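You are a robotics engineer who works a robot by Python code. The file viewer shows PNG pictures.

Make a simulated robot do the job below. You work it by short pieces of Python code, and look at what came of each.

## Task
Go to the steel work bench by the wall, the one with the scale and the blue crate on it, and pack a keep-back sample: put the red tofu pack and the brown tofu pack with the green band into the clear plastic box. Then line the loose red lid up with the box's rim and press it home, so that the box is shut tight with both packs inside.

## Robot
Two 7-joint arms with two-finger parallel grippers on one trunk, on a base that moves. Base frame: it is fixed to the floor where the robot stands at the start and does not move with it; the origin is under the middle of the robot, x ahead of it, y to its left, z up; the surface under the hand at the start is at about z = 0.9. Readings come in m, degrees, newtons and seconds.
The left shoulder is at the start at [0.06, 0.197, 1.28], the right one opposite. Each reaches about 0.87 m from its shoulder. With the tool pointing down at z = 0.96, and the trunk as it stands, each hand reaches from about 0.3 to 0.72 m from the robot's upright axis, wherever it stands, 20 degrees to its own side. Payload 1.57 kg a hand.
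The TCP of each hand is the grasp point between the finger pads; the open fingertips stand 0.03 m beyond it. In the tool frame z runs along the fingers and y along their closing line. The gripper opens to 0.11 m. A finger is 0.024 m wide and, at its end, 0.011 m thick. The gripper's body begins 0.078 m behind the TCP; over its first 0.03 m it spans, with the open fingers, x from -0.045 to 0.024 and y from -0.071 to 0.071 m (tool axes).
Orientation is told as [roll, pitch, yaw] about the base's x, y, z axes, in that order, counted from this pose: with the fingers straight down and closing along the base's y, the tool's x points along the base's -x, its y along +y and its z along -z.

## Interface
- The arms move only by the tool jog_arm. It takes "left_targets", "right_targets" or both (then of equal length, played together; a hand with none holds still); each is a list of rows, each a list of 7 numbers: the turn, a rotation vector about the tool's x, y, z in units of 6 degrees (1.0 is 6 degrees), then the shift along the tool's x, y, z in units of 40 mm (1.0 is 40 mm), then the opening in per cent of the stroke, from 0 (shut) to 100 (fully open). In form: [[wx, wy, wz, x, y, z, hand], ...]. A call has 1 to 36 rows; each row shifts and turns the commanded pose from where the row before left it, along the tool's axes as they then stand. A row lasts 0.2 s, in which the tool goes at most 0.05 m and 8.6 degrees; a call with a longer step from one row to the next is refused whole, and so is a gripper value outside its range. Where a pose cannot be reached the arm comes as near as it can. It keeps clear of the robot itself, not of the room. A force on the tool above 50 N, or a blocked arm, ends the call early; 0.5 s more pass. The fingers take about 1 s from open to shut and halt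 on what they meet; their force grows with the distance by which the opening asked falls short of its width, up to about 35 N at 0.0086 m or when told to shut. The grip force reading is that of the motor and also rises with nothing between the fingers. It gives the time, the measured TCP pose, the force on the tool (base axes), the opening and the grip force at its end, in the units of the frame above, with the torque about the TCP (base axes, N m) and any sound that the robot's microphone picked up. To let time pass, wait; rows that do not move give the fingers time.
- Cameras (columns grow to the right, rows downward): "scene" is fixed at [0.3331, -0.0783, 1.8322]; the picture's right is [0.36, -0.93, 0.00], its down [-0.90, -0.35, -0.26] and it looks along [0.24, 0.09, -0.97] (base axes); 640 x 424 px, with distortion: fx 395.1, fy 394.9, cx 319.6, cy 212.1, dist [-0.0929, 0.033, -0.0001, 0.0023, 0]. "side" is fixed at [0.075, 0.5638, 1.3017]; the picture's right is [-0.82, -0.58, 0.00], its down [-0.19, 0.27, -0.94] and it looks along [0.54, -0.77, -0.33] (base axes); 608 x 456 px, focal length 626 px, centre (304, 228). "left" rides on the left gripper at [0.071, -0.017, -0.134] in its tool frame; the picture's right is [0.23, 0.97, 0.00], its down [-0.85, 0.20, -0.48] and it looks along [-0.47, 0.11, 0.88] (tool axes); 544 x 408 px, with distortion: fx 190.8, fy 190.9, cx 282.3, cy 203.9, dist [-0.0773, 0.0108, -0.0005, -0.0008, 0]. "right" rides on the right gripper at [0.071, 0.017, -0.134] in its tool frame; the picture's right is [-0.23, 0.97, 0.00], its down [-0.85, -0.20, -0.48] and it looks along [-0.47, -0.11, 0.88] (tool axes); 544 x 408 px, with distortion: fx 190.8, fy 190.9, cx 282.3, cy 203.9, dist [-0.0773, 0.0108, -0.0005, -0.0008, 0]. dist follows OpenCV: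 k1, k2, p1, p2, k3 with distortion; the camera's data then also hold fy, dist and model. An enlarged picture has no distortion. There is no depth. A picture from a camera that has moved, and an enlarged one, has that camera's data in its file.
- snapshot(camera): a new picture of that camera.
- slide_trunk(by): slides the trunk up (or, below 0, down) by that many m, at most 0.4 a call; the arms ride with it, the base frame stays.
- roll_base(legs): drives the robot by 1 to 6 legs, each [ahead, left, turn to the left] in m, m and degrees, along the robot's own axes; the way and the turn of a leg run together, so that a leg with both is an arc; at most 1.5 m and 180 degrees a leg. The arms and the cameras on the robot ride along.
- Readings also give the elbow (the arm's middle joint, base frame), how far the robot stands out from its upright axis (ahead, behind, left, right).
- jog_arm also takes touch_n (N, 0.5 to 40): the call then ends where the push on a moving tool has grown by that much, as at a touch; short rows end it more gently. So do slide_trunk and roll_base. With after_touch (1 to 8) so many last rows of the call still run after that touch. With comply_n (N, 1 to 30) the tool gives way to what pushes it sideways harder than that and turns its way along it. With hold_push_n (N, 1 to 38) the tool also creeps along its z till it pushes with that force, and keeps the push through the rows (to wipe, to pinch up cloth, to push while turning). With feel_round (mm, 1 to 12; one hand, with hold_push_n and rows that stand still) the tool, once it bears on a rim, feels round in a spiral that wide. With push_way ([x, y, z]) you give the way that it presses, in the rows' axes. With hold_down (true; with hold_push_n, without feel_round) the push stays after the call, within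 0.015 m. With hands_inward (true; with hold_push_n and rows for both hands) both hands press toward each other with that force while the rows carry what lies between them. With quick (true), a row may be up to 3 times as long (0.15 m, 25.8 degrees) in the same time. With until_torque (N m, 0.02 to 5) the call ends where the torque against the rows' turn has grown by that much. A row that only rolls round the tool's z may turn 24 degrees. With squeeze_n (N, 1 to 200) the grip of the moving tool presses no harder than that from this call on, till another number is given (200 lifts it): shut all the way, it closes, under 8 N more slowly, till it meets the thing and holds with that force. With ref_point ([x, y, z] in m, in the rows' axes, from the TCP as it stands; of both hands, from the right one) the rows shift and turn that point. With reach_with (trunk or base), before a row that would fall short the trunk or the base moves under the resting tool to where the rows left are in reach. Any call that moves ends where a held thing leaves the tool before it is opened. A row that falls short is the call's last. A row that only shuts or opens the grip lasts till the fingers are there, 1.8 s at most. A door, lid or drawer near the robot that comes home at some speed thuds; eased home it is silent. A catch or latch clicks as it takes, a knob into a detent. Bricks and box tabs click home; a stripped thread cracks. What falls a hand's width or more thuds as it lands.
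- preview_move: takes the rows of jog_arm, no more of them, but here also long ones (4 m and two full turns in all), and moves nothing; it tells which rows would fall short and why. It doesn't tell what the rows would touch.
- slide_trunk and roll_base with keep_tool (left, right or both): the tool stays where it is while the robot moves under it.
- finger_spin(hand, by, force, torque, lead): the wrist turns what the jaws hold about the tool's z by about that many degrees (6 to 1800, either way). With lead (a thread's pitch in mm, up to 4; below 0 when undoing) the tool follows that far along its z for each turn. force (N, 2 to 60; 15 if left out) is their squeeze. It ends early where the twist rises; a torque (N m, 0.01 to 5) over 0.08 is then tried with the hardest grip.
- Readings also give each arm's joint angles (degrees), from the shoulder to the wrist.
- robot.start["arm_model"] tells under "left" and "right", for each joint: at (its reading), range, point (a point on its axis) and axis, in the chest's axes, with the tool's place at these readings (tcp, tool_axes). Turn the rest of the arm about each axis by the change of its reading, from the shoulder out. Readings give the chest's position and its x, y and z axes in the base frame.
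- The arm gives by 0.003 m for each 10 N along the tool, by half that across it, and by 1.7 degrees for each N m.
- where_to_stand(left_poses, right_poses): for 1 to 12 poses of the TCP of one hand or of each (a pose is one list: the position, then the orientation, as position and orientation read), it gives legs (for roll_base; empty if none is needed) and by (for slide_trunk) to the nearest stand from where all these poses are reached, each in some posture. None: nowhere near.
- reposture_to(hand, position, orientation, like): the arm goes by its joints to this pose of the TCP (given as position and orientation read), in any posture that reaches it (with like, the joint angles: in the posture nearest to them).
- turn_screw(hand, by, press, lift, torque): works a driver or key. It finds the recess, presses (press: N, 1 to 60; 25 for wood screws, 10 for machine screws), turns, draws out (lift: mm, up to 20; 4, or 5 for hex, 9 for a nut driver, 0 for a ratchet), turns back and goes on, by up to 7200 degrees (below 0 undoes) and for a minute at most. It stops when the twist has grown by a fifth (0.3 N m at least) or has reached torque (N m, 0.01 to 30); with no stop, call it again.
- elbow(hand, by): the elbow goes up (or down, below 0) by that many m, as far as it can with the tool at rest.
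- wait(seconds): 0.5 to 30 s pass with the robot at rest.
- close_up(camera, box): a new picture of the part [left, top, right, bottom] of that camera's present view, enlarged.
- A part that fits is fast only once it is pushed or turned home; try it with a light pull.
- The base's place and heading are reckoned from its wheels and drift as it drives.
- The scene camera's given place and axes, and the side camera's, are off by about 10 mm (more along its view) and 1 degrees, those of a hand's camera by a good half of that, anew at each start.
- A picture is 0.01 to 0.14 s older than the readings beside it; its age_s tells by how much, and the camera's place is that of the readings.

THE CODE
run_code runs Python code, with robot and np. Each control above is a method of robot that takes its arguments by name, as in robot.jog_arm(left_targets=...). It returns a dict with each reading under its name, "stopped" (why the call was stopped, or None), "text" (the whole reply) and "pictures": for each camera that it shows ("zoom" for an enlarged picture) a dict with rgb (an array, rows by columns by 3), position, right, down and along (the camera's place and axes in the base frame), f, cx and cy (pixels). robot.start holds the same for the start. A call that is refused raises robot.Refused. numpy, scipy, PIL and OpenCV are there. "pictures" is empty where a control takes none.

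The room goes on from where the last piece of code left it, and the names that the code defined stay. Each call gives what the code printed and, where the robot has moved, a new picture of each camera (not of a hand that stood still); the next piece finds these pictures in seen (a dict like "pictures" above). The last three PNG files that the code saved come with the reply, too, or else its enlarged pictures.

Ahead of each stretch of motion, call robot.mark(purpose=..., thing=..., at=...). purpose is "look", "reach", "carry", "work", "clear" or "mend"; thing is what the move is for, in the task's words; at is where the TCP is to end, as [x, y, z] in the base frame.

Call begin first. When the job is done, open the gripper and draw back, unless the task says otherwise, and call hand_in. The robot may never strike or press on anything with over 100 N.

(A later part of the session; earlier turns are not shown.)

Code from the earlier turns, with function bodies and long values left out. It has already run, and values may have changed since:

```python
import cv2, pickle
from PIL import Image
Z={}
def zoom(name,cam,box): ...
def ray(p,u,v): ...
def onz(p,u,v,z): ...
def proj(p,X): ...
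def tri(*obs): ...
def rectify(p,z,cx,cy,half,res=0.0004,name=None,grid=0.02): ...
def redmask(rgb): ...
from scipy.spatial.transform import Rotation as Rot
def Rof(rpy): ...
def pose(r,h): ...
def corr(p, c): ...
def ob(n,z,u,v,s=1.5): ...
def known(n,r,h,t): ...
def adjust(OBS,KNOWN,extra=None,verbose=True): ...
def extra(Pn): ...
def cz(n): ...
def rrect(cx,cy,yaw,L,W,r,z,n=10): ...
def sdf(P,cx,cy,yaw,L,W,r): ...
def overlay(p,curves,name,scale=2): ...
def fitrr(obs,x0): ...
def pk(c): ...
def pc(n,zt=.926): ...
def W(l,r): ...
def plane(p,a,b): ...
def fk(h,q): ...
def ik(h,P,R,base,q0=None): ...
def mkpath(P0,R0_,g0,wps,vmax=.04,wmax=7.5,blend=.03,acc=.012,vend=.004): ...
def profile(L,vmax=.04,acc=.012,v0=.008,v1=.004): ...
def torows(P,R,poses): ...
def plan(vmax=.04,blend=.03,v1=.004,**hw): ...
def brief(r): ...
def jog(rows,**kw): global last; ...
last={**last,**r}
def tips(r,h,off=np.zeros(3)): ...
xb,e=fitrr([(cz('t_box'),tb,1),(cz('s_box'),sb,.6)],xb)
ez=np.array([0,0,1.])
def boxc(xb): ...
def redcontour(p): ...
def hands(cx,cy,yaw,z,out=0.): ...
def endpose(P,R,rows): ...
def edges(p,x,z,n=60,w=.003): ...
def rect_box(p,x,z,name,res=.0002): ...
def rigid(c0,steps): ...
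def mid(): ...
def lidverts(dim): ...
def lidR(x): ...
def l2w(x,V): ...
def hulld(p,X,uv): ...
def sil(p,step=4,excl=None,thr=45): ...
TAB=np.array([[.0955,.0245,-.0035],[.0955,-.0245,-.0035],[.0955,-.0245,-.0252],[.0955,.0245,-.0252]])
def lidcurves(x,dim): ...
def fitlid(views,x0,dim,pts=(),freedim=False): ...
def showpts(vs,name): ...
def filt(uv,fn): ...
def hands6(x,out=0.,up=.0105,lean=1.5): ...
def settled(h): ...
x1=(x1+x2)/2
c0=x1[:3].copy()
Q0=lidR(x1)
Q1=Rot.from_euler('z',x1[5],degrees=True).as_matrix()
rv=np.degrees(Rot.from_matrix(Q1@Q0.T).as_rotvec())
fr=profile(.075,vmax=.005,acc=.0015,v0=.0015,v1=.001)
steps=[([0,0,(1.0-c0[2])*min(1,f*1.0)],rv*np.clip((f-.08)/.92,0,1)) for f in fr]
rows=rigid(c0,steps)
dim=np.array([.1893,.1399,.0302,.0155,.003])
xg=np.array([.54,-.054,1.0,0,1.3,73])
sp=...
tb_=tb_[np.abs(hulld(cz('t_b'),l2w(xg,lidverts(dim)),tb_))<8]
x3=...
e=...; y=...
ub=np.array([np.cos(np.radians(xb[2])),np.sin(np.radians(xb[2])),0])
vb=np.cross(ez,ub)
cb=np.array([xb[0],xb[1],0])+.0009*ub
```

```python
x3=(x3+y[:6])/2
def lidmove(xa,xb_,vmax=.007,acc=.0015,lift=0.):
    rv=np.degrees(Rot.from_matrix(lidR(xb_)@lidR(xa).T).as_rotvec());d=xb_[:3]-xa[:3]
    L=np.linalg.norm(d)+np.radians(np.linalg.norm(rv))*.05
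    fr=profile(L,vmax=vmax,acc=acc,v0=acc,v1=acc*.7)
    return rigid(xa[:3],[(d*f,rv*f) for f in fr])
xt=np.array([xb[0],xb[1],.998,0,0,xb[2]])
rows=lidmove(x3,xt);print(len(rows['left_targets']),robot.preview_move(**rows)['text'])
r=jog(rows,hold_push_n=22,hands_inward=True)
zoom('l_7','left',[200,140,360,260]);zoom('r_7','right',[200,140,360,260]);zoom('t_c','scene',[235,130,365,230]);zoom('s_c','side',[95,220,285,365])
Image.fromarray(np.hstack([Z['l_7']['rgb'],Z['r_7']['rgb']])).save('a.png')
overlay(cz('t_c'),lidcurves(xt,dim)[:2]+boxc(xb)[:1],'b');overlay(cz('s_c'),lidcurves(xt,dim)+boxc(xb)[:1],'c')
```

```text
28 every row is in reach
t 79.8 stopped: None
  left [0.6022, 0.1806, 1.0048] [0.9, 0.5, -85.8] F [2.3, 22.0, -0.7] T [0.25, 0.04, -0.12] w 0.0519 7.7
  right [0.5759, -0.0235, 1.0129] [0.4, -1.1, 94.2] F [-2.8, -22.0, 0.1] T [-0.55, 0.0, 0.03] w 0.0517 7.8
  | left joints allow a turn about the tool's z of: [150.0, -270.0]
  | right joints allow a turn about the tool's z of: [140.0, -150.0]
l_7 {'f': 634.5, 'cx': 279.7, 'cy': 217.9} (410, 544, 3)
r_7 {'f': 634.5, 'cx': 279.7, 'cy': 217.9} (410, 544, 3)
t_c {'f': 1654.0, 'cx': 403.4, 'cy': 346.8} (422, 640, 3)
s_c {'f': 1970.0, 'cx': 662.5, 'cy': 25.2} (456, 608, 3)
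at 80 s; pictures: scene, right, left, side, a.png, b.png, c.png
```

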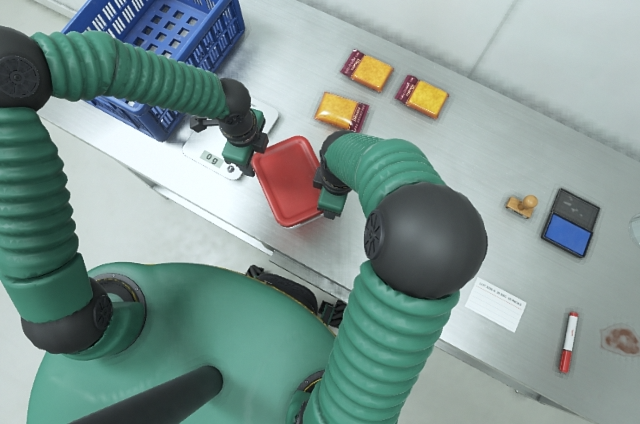

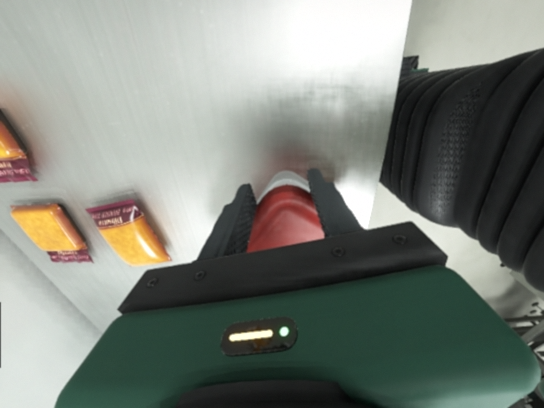

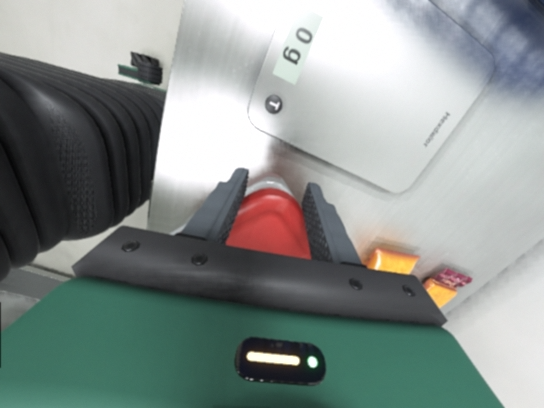

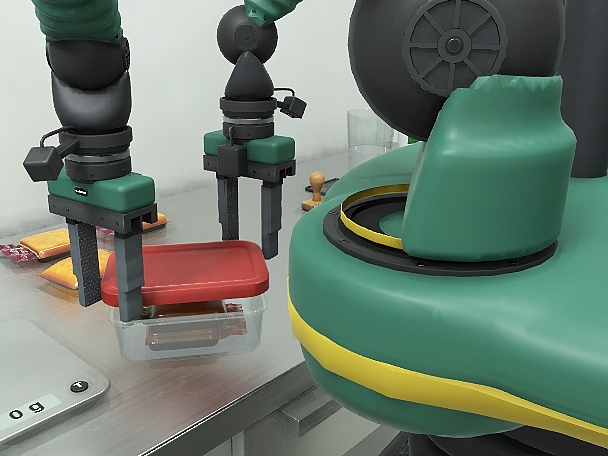

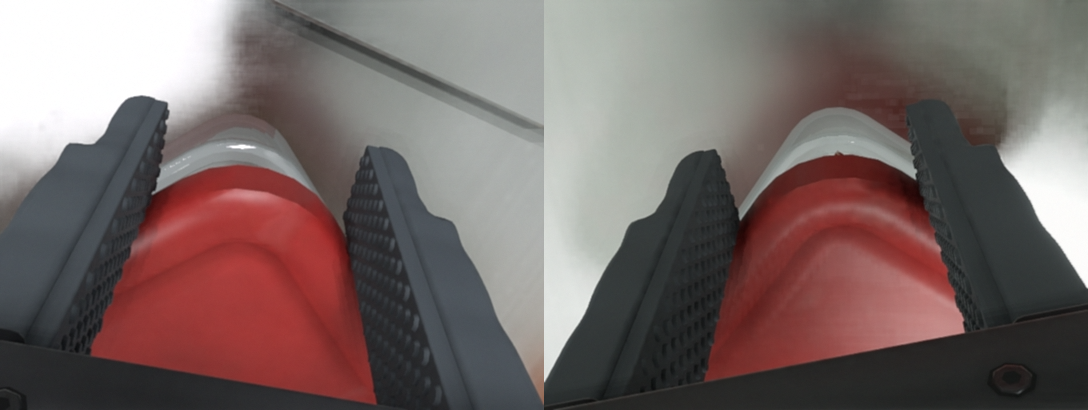

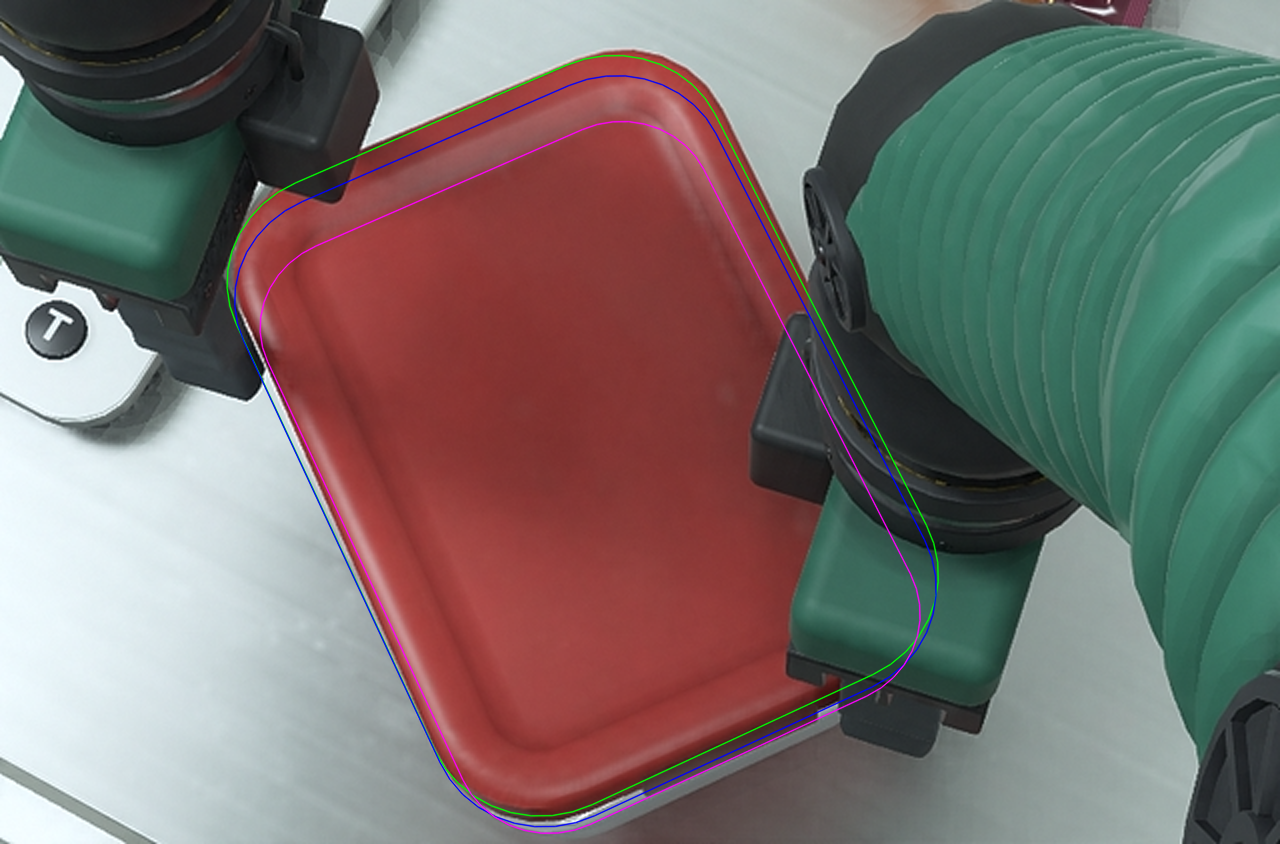

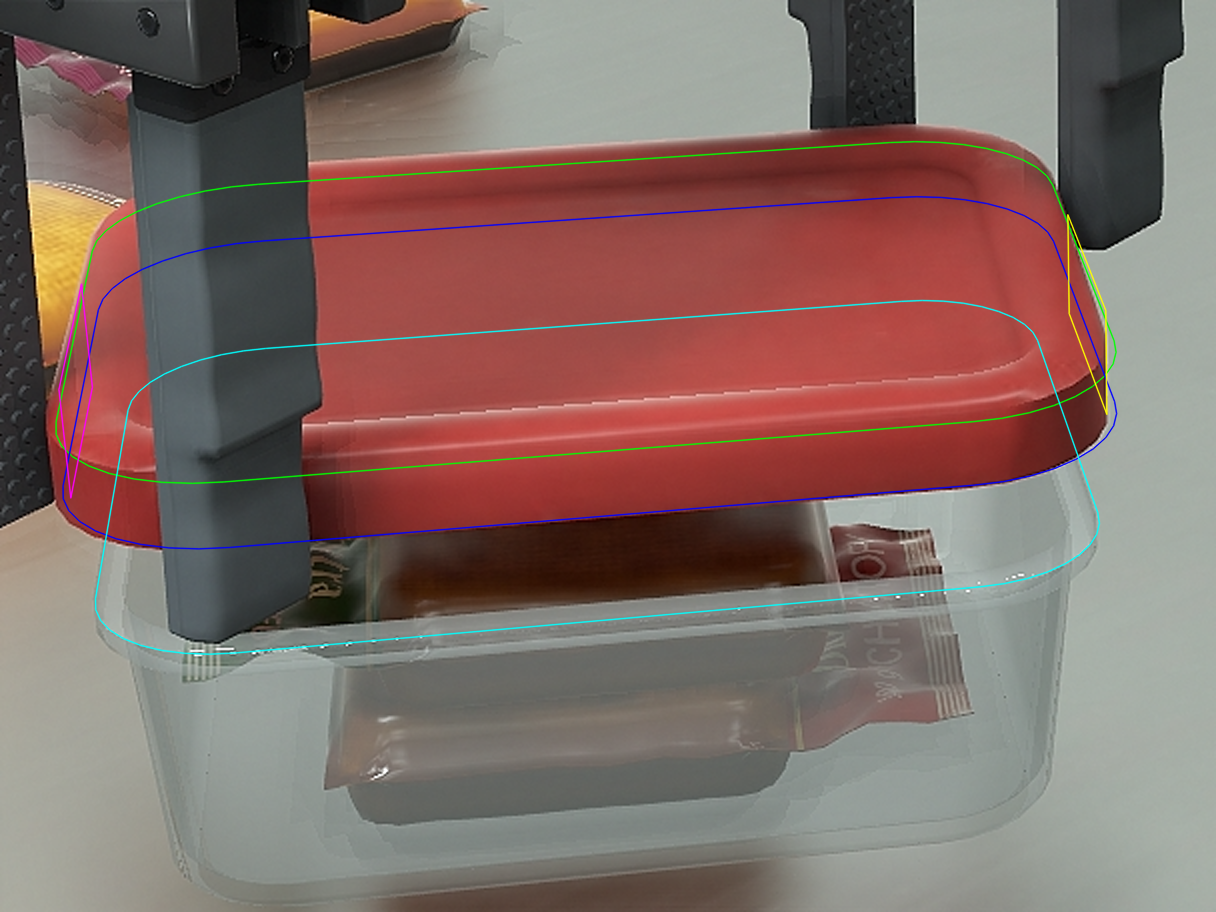

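```python
def subpix(p,uv,X):
    # slide each point along the outline's normal to the half-way redness
    a=p['rgb'].astype(np.float32);red=a[...,0]-.5*(a[...,1]+a[...,2]);out=[]
    for q in uv:
        e=.5;d0=hulld(p,X,np.array([q+[e,0],q-[e,0],q+[0,e],q-[0,e]]));n=np.array([d0[0]-d0[1],d0[2]-d0[3]]);n/=np.linalg.norm(n)
        ts=np.arange(-5,5.01,.1);P=(q+ts[:,None]*n).astype(np.float32)
        v=cv2.remap(a[...,1],P[None,:,0],P[None,:,1],cv2.INTER_LINEAR)[0]
        gq=np.convolve(np.gradient(v),np.ones(7)/7,'same');j=np.argmax(gq)
        if gq[j]>1.2: out.append(q+ts[j]*n)
    return np.array(out)
def outline(p,x,dim,win=7,step=3,excl=None):
    X=l2w(x,lidverts(dim));uv=sil(p,step=step,excl=excl);uv=uv[np.abs(hulld(p,X,uv))<win];return subpix(p,uv,X)
dim2=np.array([.1891,.1385,.030,.0158,.0015])
tc=outline(cz('t_c'),xt,dim2,excl=lambda u,v:(u>318 and v>340))
scp=outline(cz('s_c'),xt,dim2,win=9)
scp=np.vstack([scp,np.array([(46,420),(55,495),(85,530),(130,545),(350,538),(600,518),(800,501)])/2-.25])
vs=[(cz('t_c'),tc,1),(cz('s_c'),scp,1)];showpts(vs,'a')
def fitlid0(views,x0,dim,**k):
    return fitlid([(p,uv,w) for p,uv,w in views],x0,dim,**k)
xa,e=fitlid(vs,xt,dim2);print(xa,e)
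ya,e=fitlid(vs,xt,dim2,freedim=True);print(ya,e)
for q in(xa,ya): print('du',(q[:3]-cb)@ub,'dv',(q[:3]-cb)@vb,'dyaw',q[5]-xb[2])
for h in('left','right'):
    P,R=pose(last,h);print(h,lidR(xa).T@(P-xa[:3]))
overlay(cz('t_c'),lidcurves(ya[:6],ya[6:]),'b');overlay(cz('s_c'),lidcurves(ya[:6],ya[6:]),'c')
```

```text
[ 0.5888  0.0789  0.9983 -0.9635  0.3051 45.894 ] 0.16507850734039417
[ 0.5892  0.0788  0.999  -0.2391  0.3984 46.2572  0.1892  0.1398  0.0295  0.0174  0.0023] 0.0874175477322391
du 0.0007459216577222652 dv -0.0008067705921810075 dyaw -1.4974772514573118
du 0.0008710250680812187 dv -0.0011938089063345983 dyaw -1.1342648137914964
left [0.0823 0.061  0.008 ]
right [-0.0826 -0.0622  0.0131]
at 80 s; pictures: a.png, b.png, c.png
```

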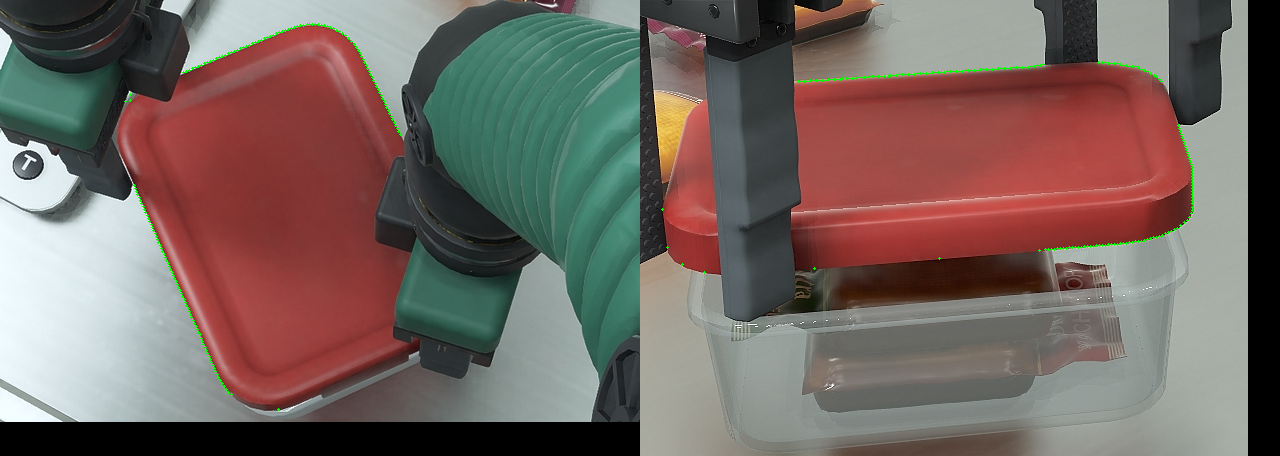

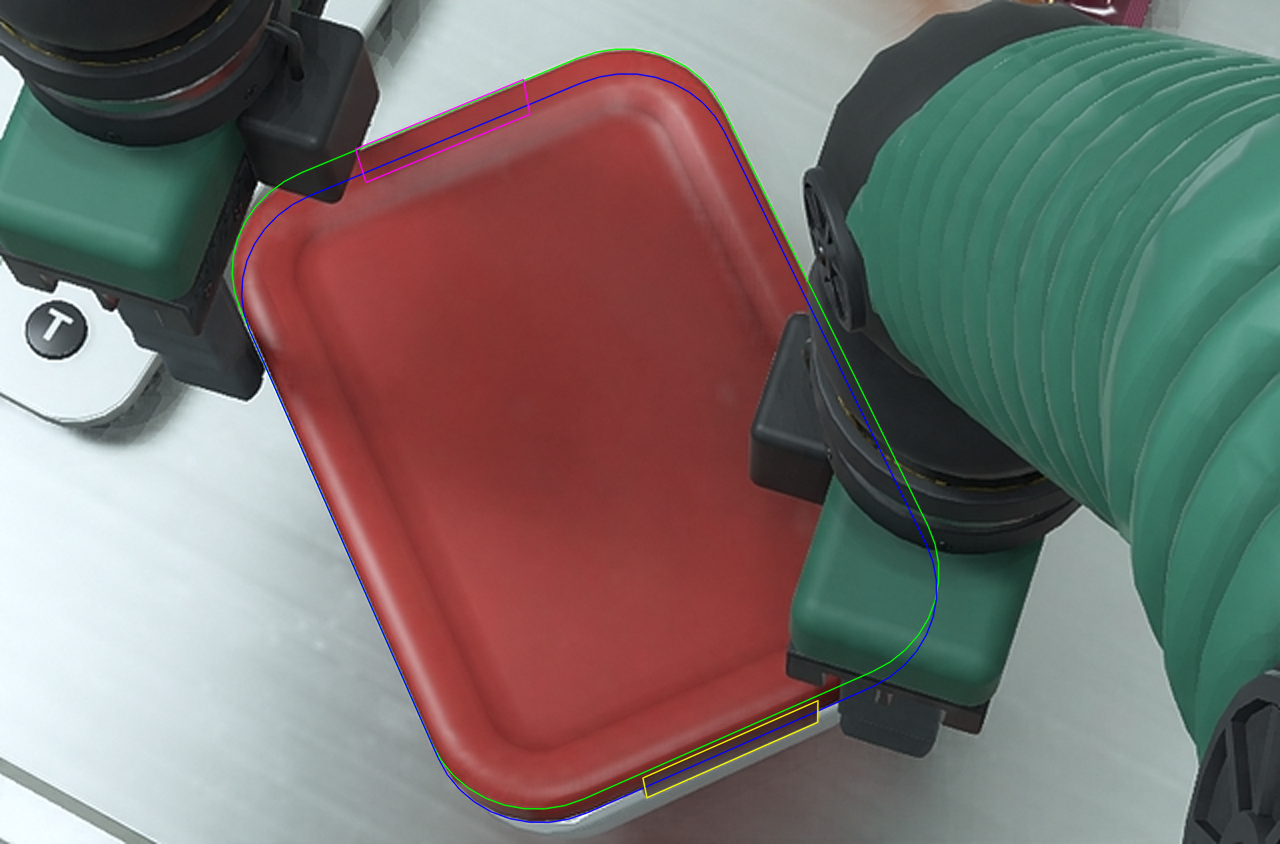

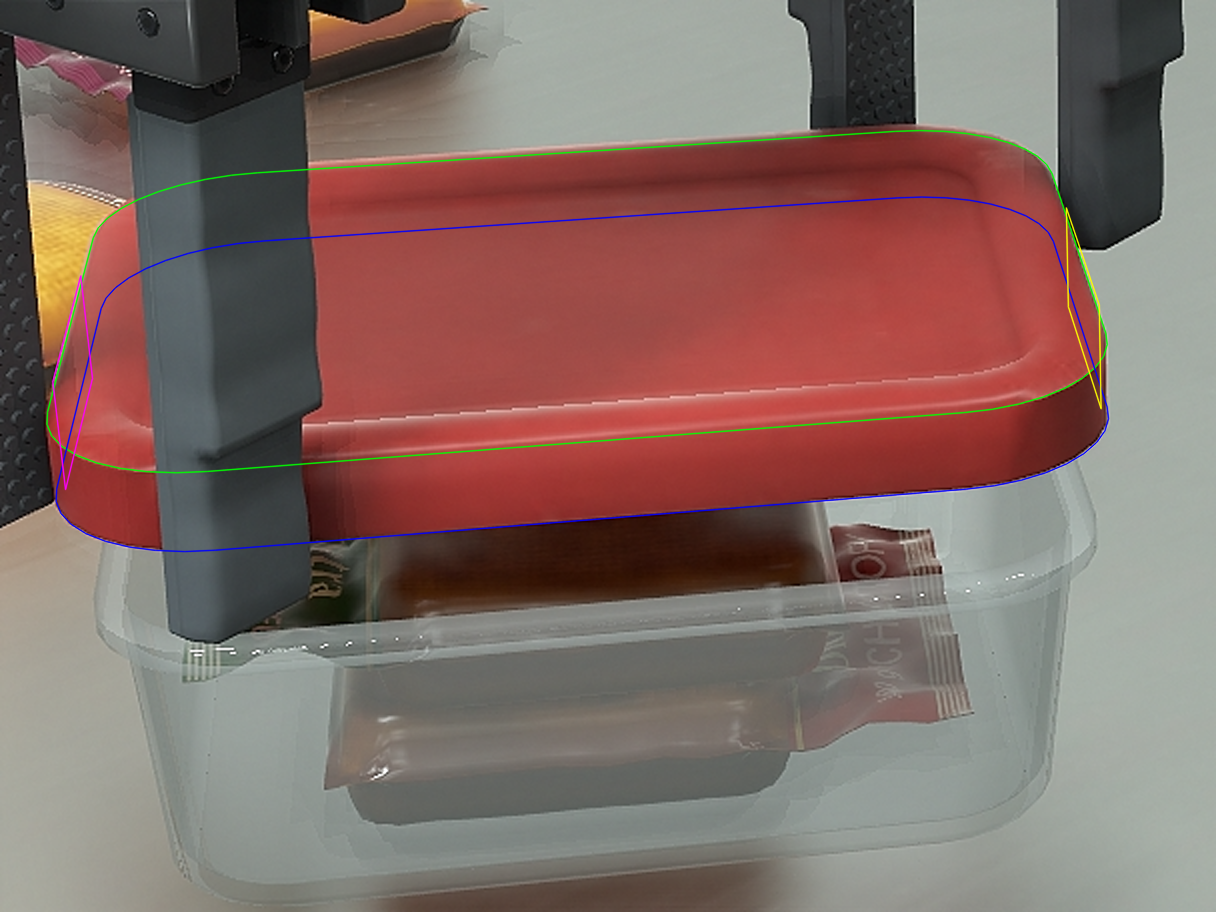

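```python
dim=ya[6:].copy();xa=ya[:6].copy()
cb=cb+.0003*ub;xb[:2]=cb[:2]
xt=np.array([xb[0],xb[1],.9895,0,0,xb[2]])
r=jog(lidmove(xa,xt,vmax=.003,acc=.001),hold_push_n=22,hands_inward=True)
def measure(x0):
    zoom('t_c','scene',[235,135,365,235]);zoom('s_c','side',[95,225,285,368])
    tc=outline(cz('t_c'),x0,dim,excl=lambda u,v:(u>318 and v>325));scp=outline(cz('s_c'),x0,dim,win=9)
    vs=[(cz('t_c'),tc,1),(cz('s_c'),scp,1)];xa,e=fitlid(vs,x0,dim)
    print('lid',xa,round(e,2),'du %.4f dv %.4f dyaw %.2f'%((xa[:3]-cb)@ub,(xa[:3]-cb)@vb,xa[5]-xb[2]));return xa
xa=measure(xt)
zoom('l_7','left',[225,150,325,225]);zoom('r_7','right',[235,150,335,225])
Image.fromarray(np.hstack([Z['l_7']['rgb'],Z['r_7']['rgb']])).save('a.png')
overlay(cz('t_c'),lidcurves(xa,dim)[:2]+boxc(xb),'b');overlay(cz('s_c'),lidcurves(xa,dim)+boxc(xb)[:1],'c')
```

```text
t 81.7 stopped: None
  left [0.5992, 0.1807, 0.9951] [1.1, 1.1, -84.7] F [2.5, 24.2, -0.3] T [0.21, 0.09, -0.13] w 0.052 7.5
  right [0.5767, -0.025, 1.0037] [0.2, -1.5, 95.3] F [-1.8, -23.5, -1.2] T [-0.56, -0.08, 0.0] w 0.0517 8.0
  | left joints allow a turn about the tool's z of: [150.0, -270.0]
  | right joints allow a turn about the tool's z of: [140.0, -150.0]
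t_c {'f': 1654.0, 'cx': 403.4, 'cy': 325.7} (422, 640, 3)
s_c {'f': 1997.6, 'cx': 667.5, 'cy': 9.6} (456, 608, 3)
lid [ 0.5881  0.0793  0.9892  0.0074  0.0549 47.2604] 0.08 du 0.0003 dv -0.0000 dyaw -0.13
l_7 {'f': 1026.6, 'cx': 311.9, 'cy': 294.1} (410, 544, 3)
r_7 {'f': 1026.6, 'cx': 256.7, 'cy': 294.1} (410, 544, 3)
at 82 s; pictures: scene, right, left, side, a.png, b.png, c.png
```

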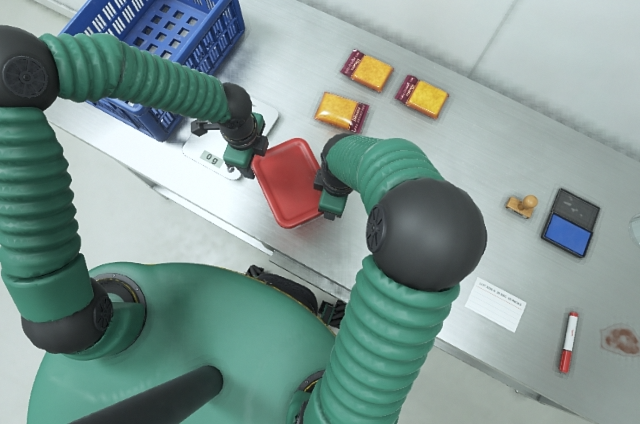

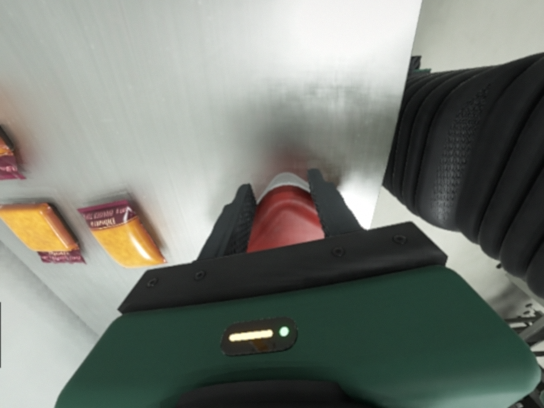

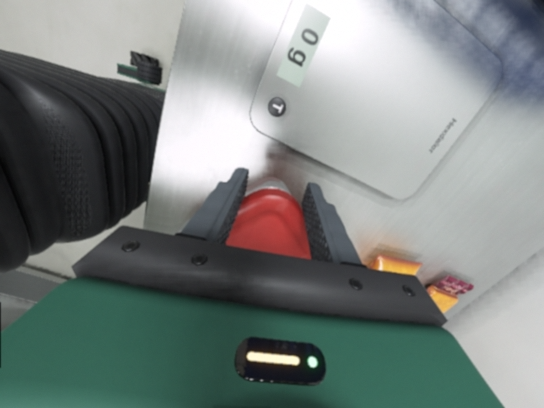

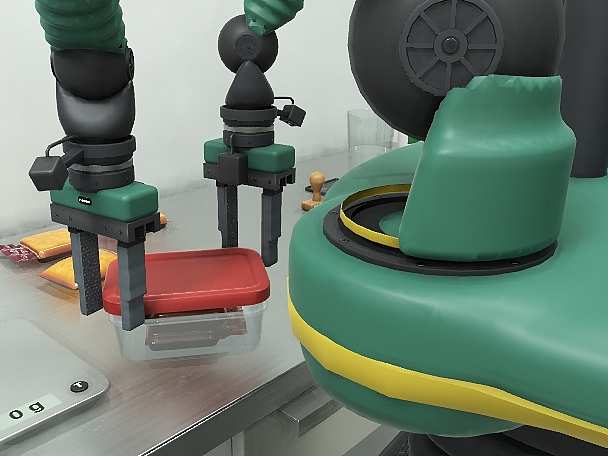

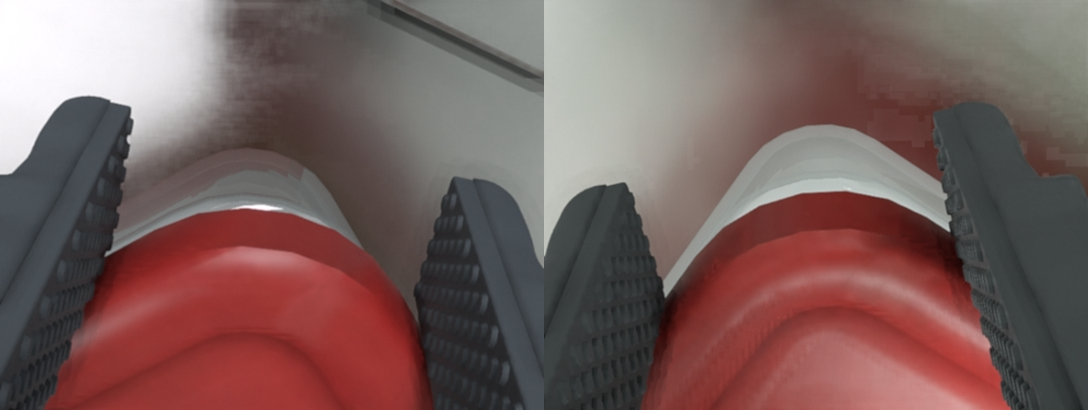

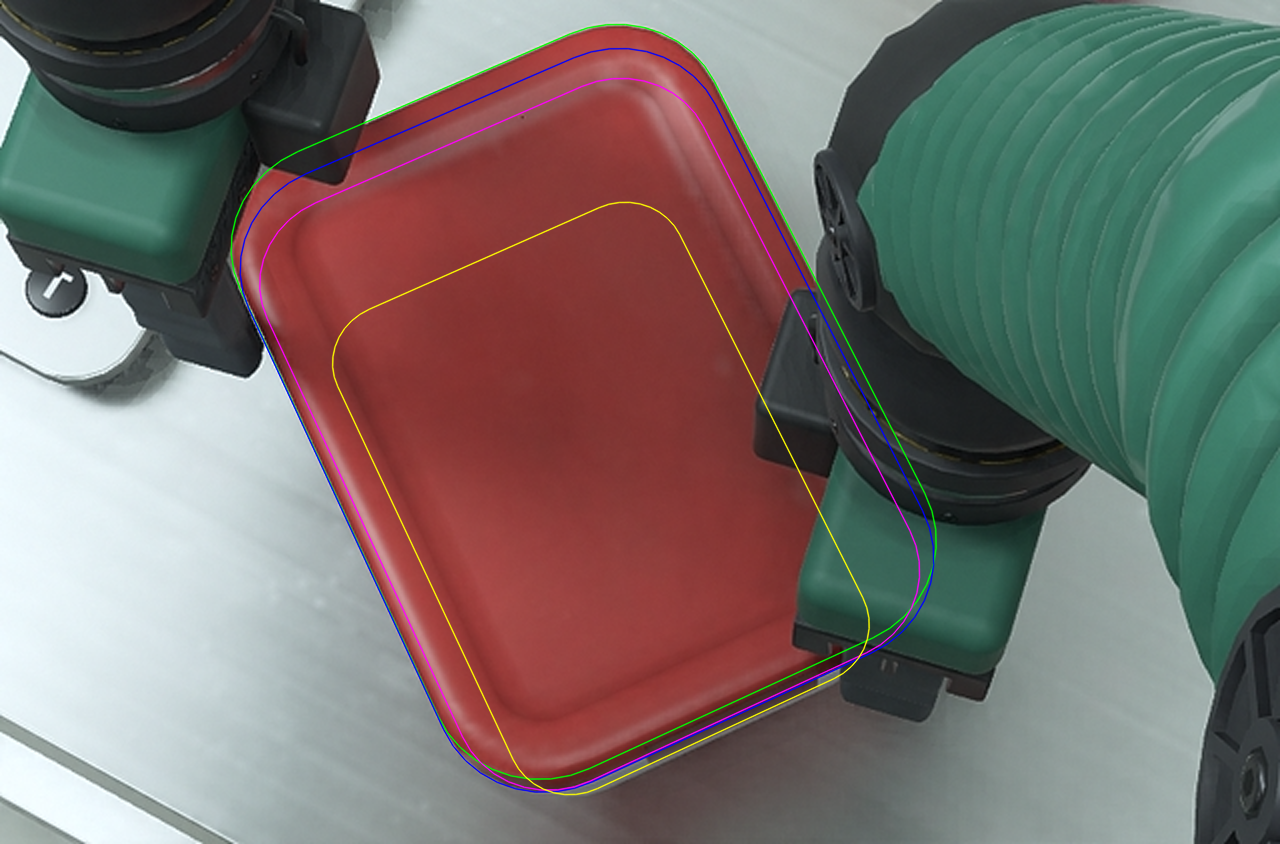

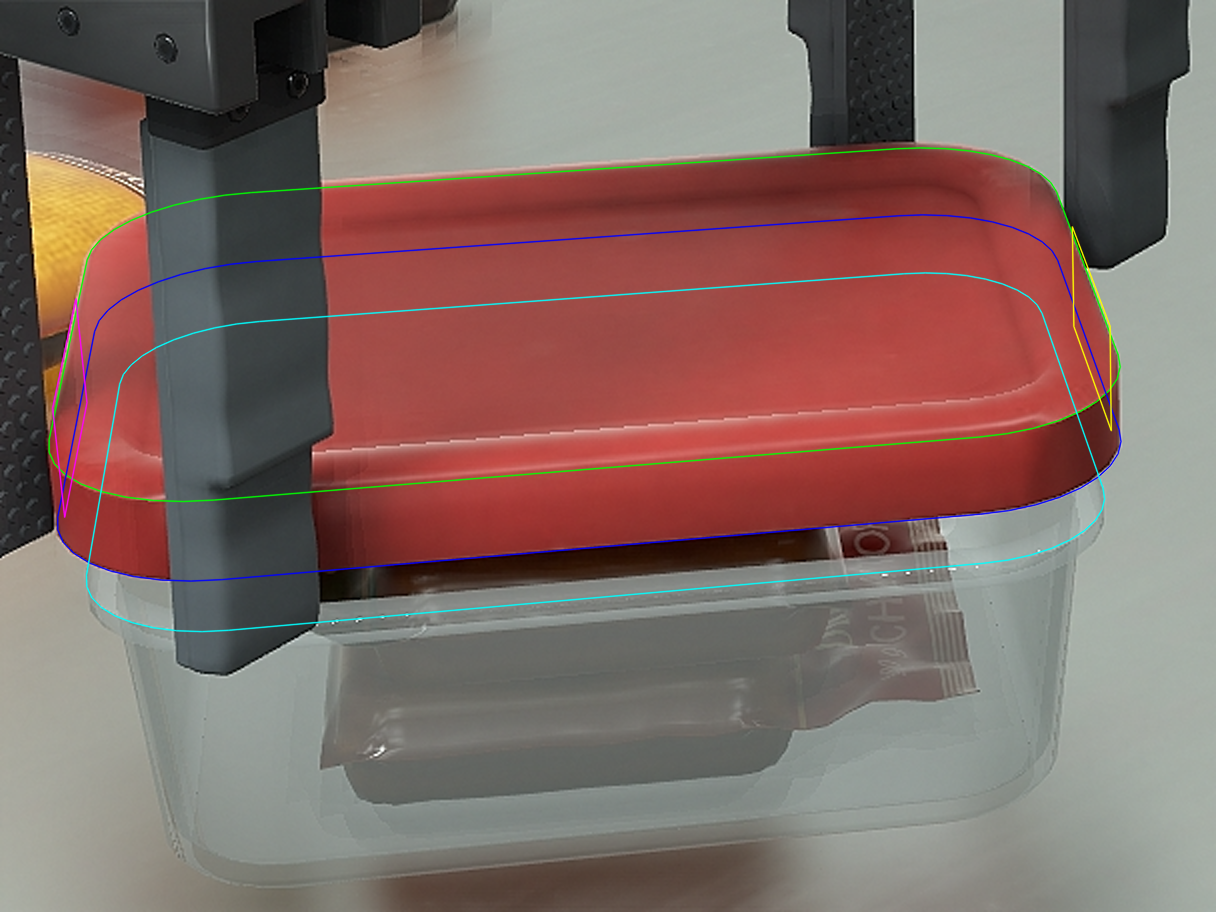

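```python
robot.mark(purpose='work',thing='red lid',at=list(pose(last,'right')[0]-.022*ez))
xt=np.array([xb[0],xb[1],.975,0,0,xb[2]])
try:
    r=jog(lidmove(xa,xt,vmax=.0015,acc=.001),hold_push_n=22,hands_inward=True,touch_n=5)
    x0=xt.copy();x0[2]=mid()[2]-.0103;xa=measure(x0)
    zoom('l_7','left',[225,150,325,225]);zoom('r_7','right',[235,150,335,225])
    Image.fromarray(np.hstack([Z['l_7']['rgb'],Z['r_7']['rgb']])).save('a.png')
    overlay(cz('t_c'),lidcurves(xa,dim)[:2]+boxc(xb),'b');overlay(cz('s_c'),lidcurves(xa,dim)+boxc(xb),'c')
except robot.Refused as e: print('refused',e)
```

```text
t 84.3 stopped: None
  left [0.5985, 0.1819, 0.9813] [1.0, 0.9, -84.6] F [2.0, 20.5, 0.4] T [0.25, 0.05, -0.02] w 0.052 8.3
  right [0.5762, -0.0242, 0.9884] [0.4, -1.6, 95.4] F [-2.9, -21.9, -1.4] T [-0.52, 0.0, 0.03] w 0.0517 7.5
  | left joints allow a turn about the tool's z of: [150.0, -270.0]
  | right joints allow a turn about the tool's z of: [140.0, -150.0]
t_c {'f': 1654.0, 'cx': 403.4, 'cy': 325.7} (422, 640, 3)
s_c {'f': 1997.6, 'cx': 667.5, 'cy': 9.6} (456, 608, 3)
lid [ 0.588   0.0792  0.9756 -0.0652  0.0665 47.4143] 0.09 du 0.0001 dv 0.0000 dyaw 0.02
l_7 {'f': 1026.6, 'cx': 311.9, 'cy': 294.1} (410, 544, 3)
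r_7 {'f': 1026.6, 'cx': 256.7, 'cy': 294.1} (410, 544, 3)
at 84 s; pictures: scene, right, left, side, a.png, b.png, c.png
```

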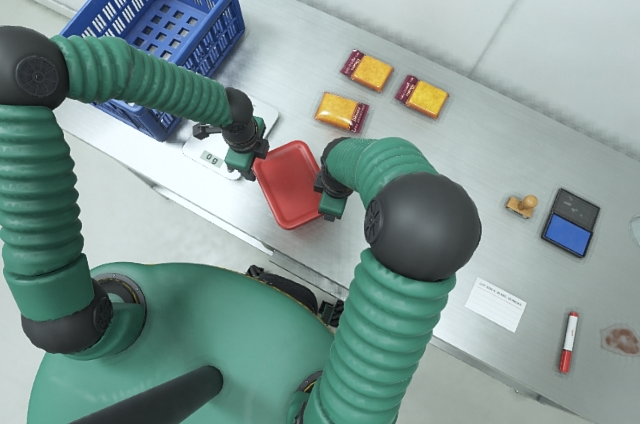

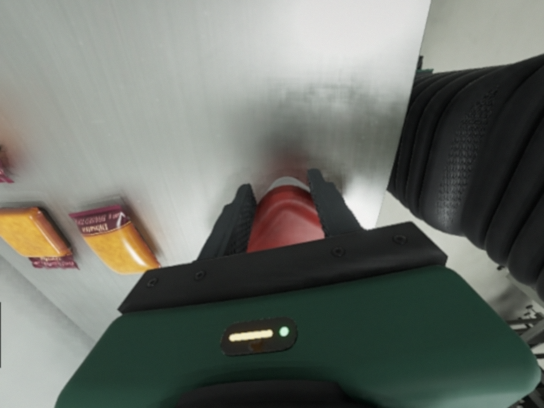

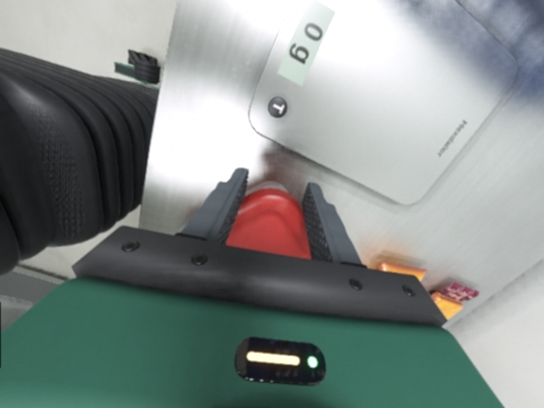

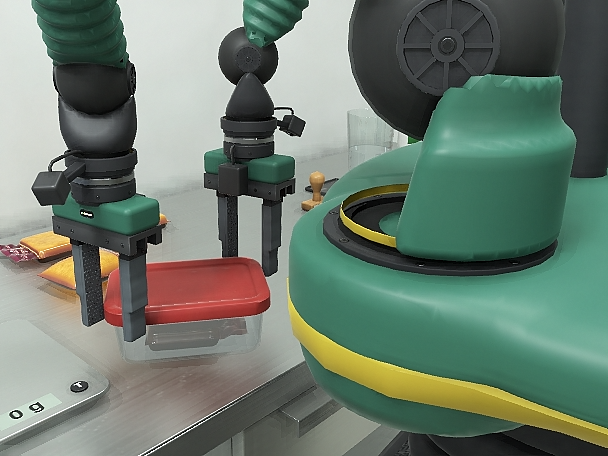

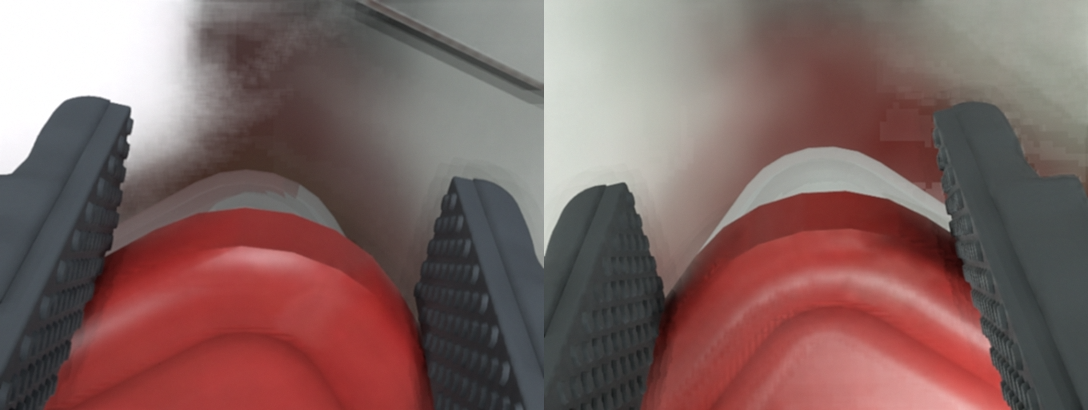

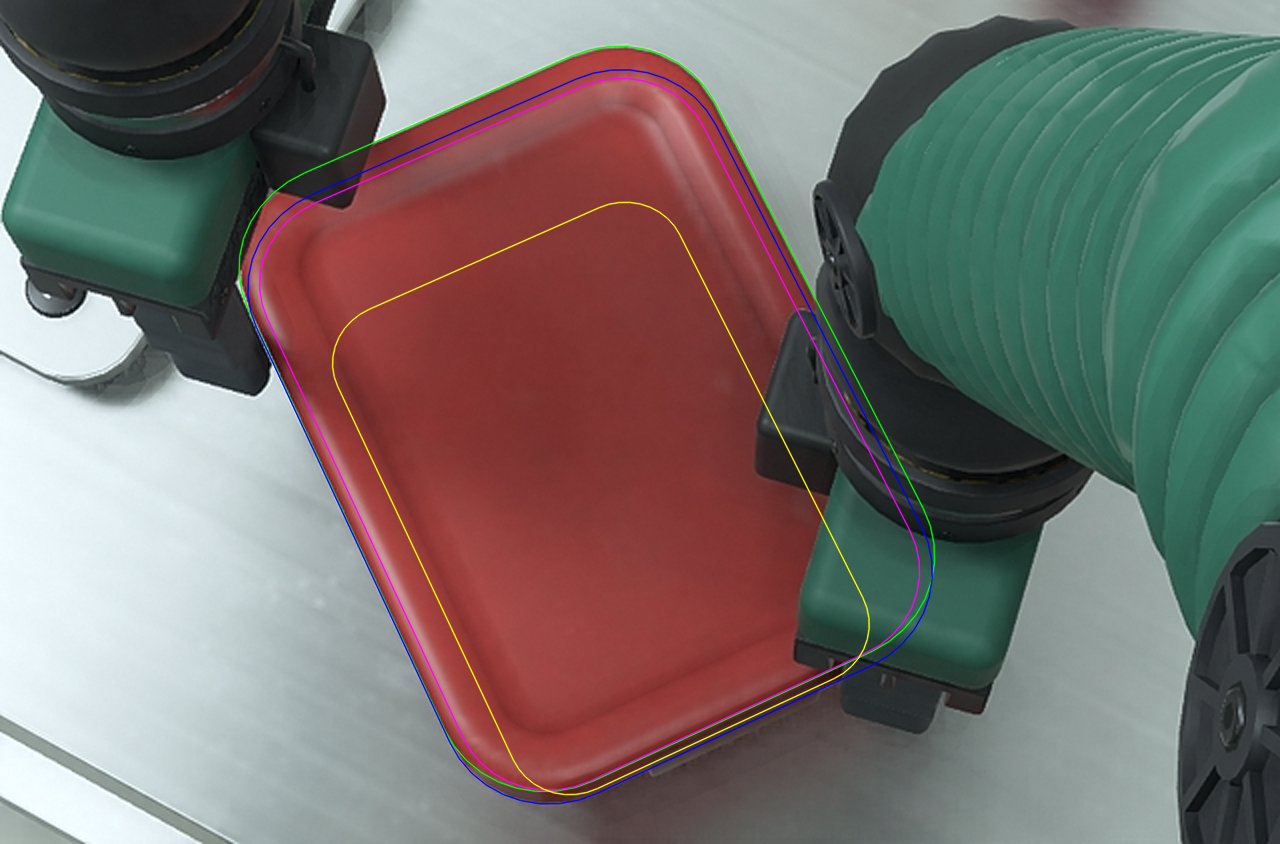

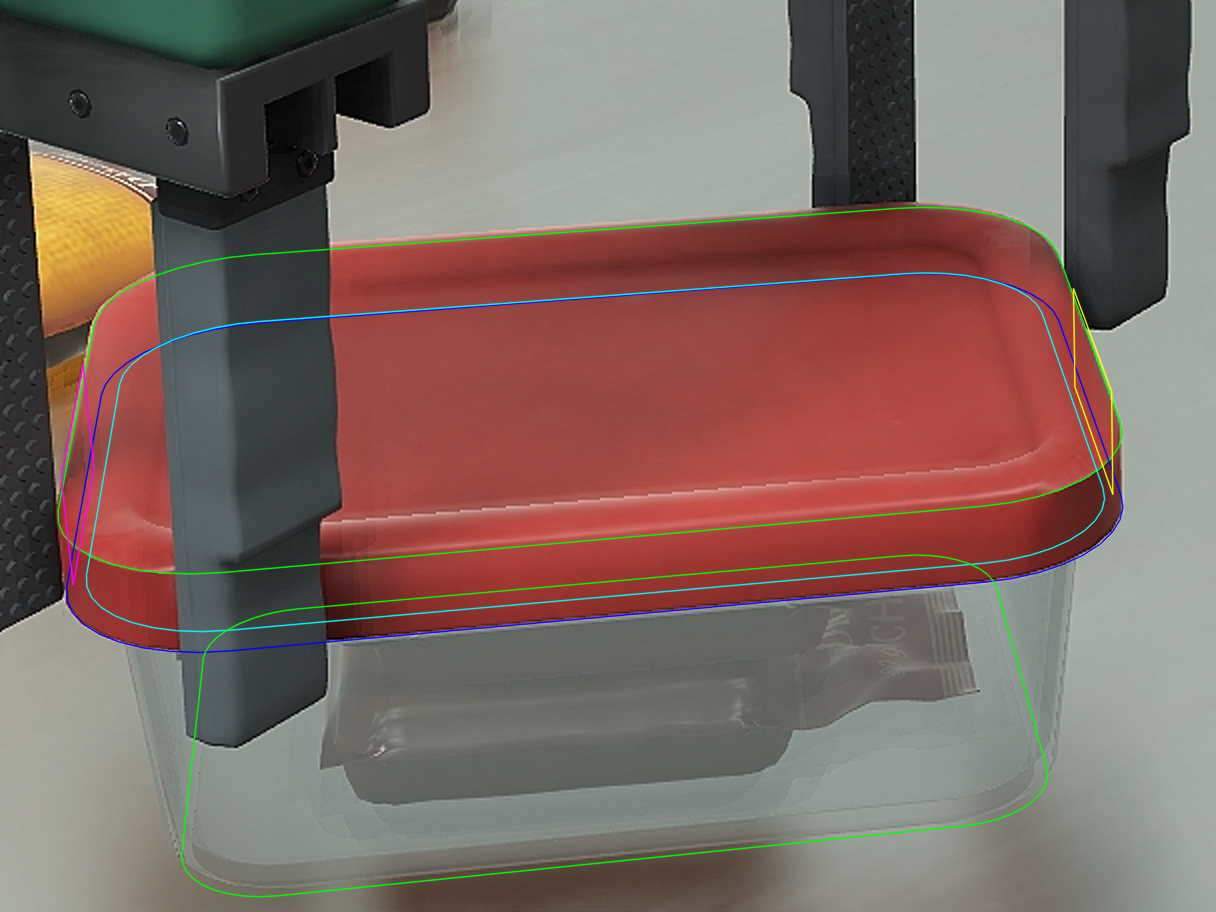

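```python
xt=xa.copy();xt[2]=.963
r=jog(lidmove(xa,xt,vmax=.0012,acc=.001),hold_push_n=22,hands_inward=True,touch_n=6)
x0=xt.copy();x0[2]=mid()[2]-.0095;xa=measure(x0)
zoom('l_7','left',[225,150,325,225]);zoom('r_7','right',[235,150,335,225])
Image.fromarray(np.hstack([Z['l_7']['rgb'],Z['r_7']['rgb']])).save('a.png')
overlay(cz('t_c'),lidcurves(xa,dim)[:1],'b');overlay(cz('s_c'),lidcurves(xa,dim)[:2],'c')
```

```text
t 86.8 stopped: stopped in row 10 (right hand): the force on the tool changed by as much as was asked; the commanded pose now lies on the row's line, as far along as the tool got
  left [0.5979, 0.1824, 0.9742] [0.9, 1.2, -84.6] F [-0.2, 3.3, 1.8] T [0.05, 0.06, -0.02] w 0.0504 2.4
  right [0.5756, -0.0253, 0.9805] [0.4, -1.4, 95.4] F [0.0, -3.6, 1.6] T [-0.07, 0.06, 0.03] w 0.0503 0.8
  | left joints allow a turn about the tool's z of: [150.0, -270.0]
  | right joints allow a turn about the tool's z of: [140.0, -150.0]
  | heard: snap
  | stopped in row 10 (right hand): the force on the tool changed by as much as was asked; the commanded pose now lies on the row's line, as far along as the tool got
t_c {'f': 1654.0, 'cx': 403.4, 'cy': 325.7} (422, 640, 3)
s_c {'f': 1997.6, 'cx': 667.5, 'cy': 9.6} (456, 608, 3)
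lid [ 0.588   0.079   0.9681  0.0716 -0.1186 47.4293] 0.08 du -0.0001 dv -0.0002 dyaw 0.04
l_7 {'f': 1026.6, 'cx': 311.9, 'cy': 294.1} (410, 544, 3)
r_7 {'f': 1026.6, 'cx': 256.7, 'cy': 294.1} (410, 544, 3)
at 87 s; pictures: scene, right, left, side, a.png, b.png, c.png
```

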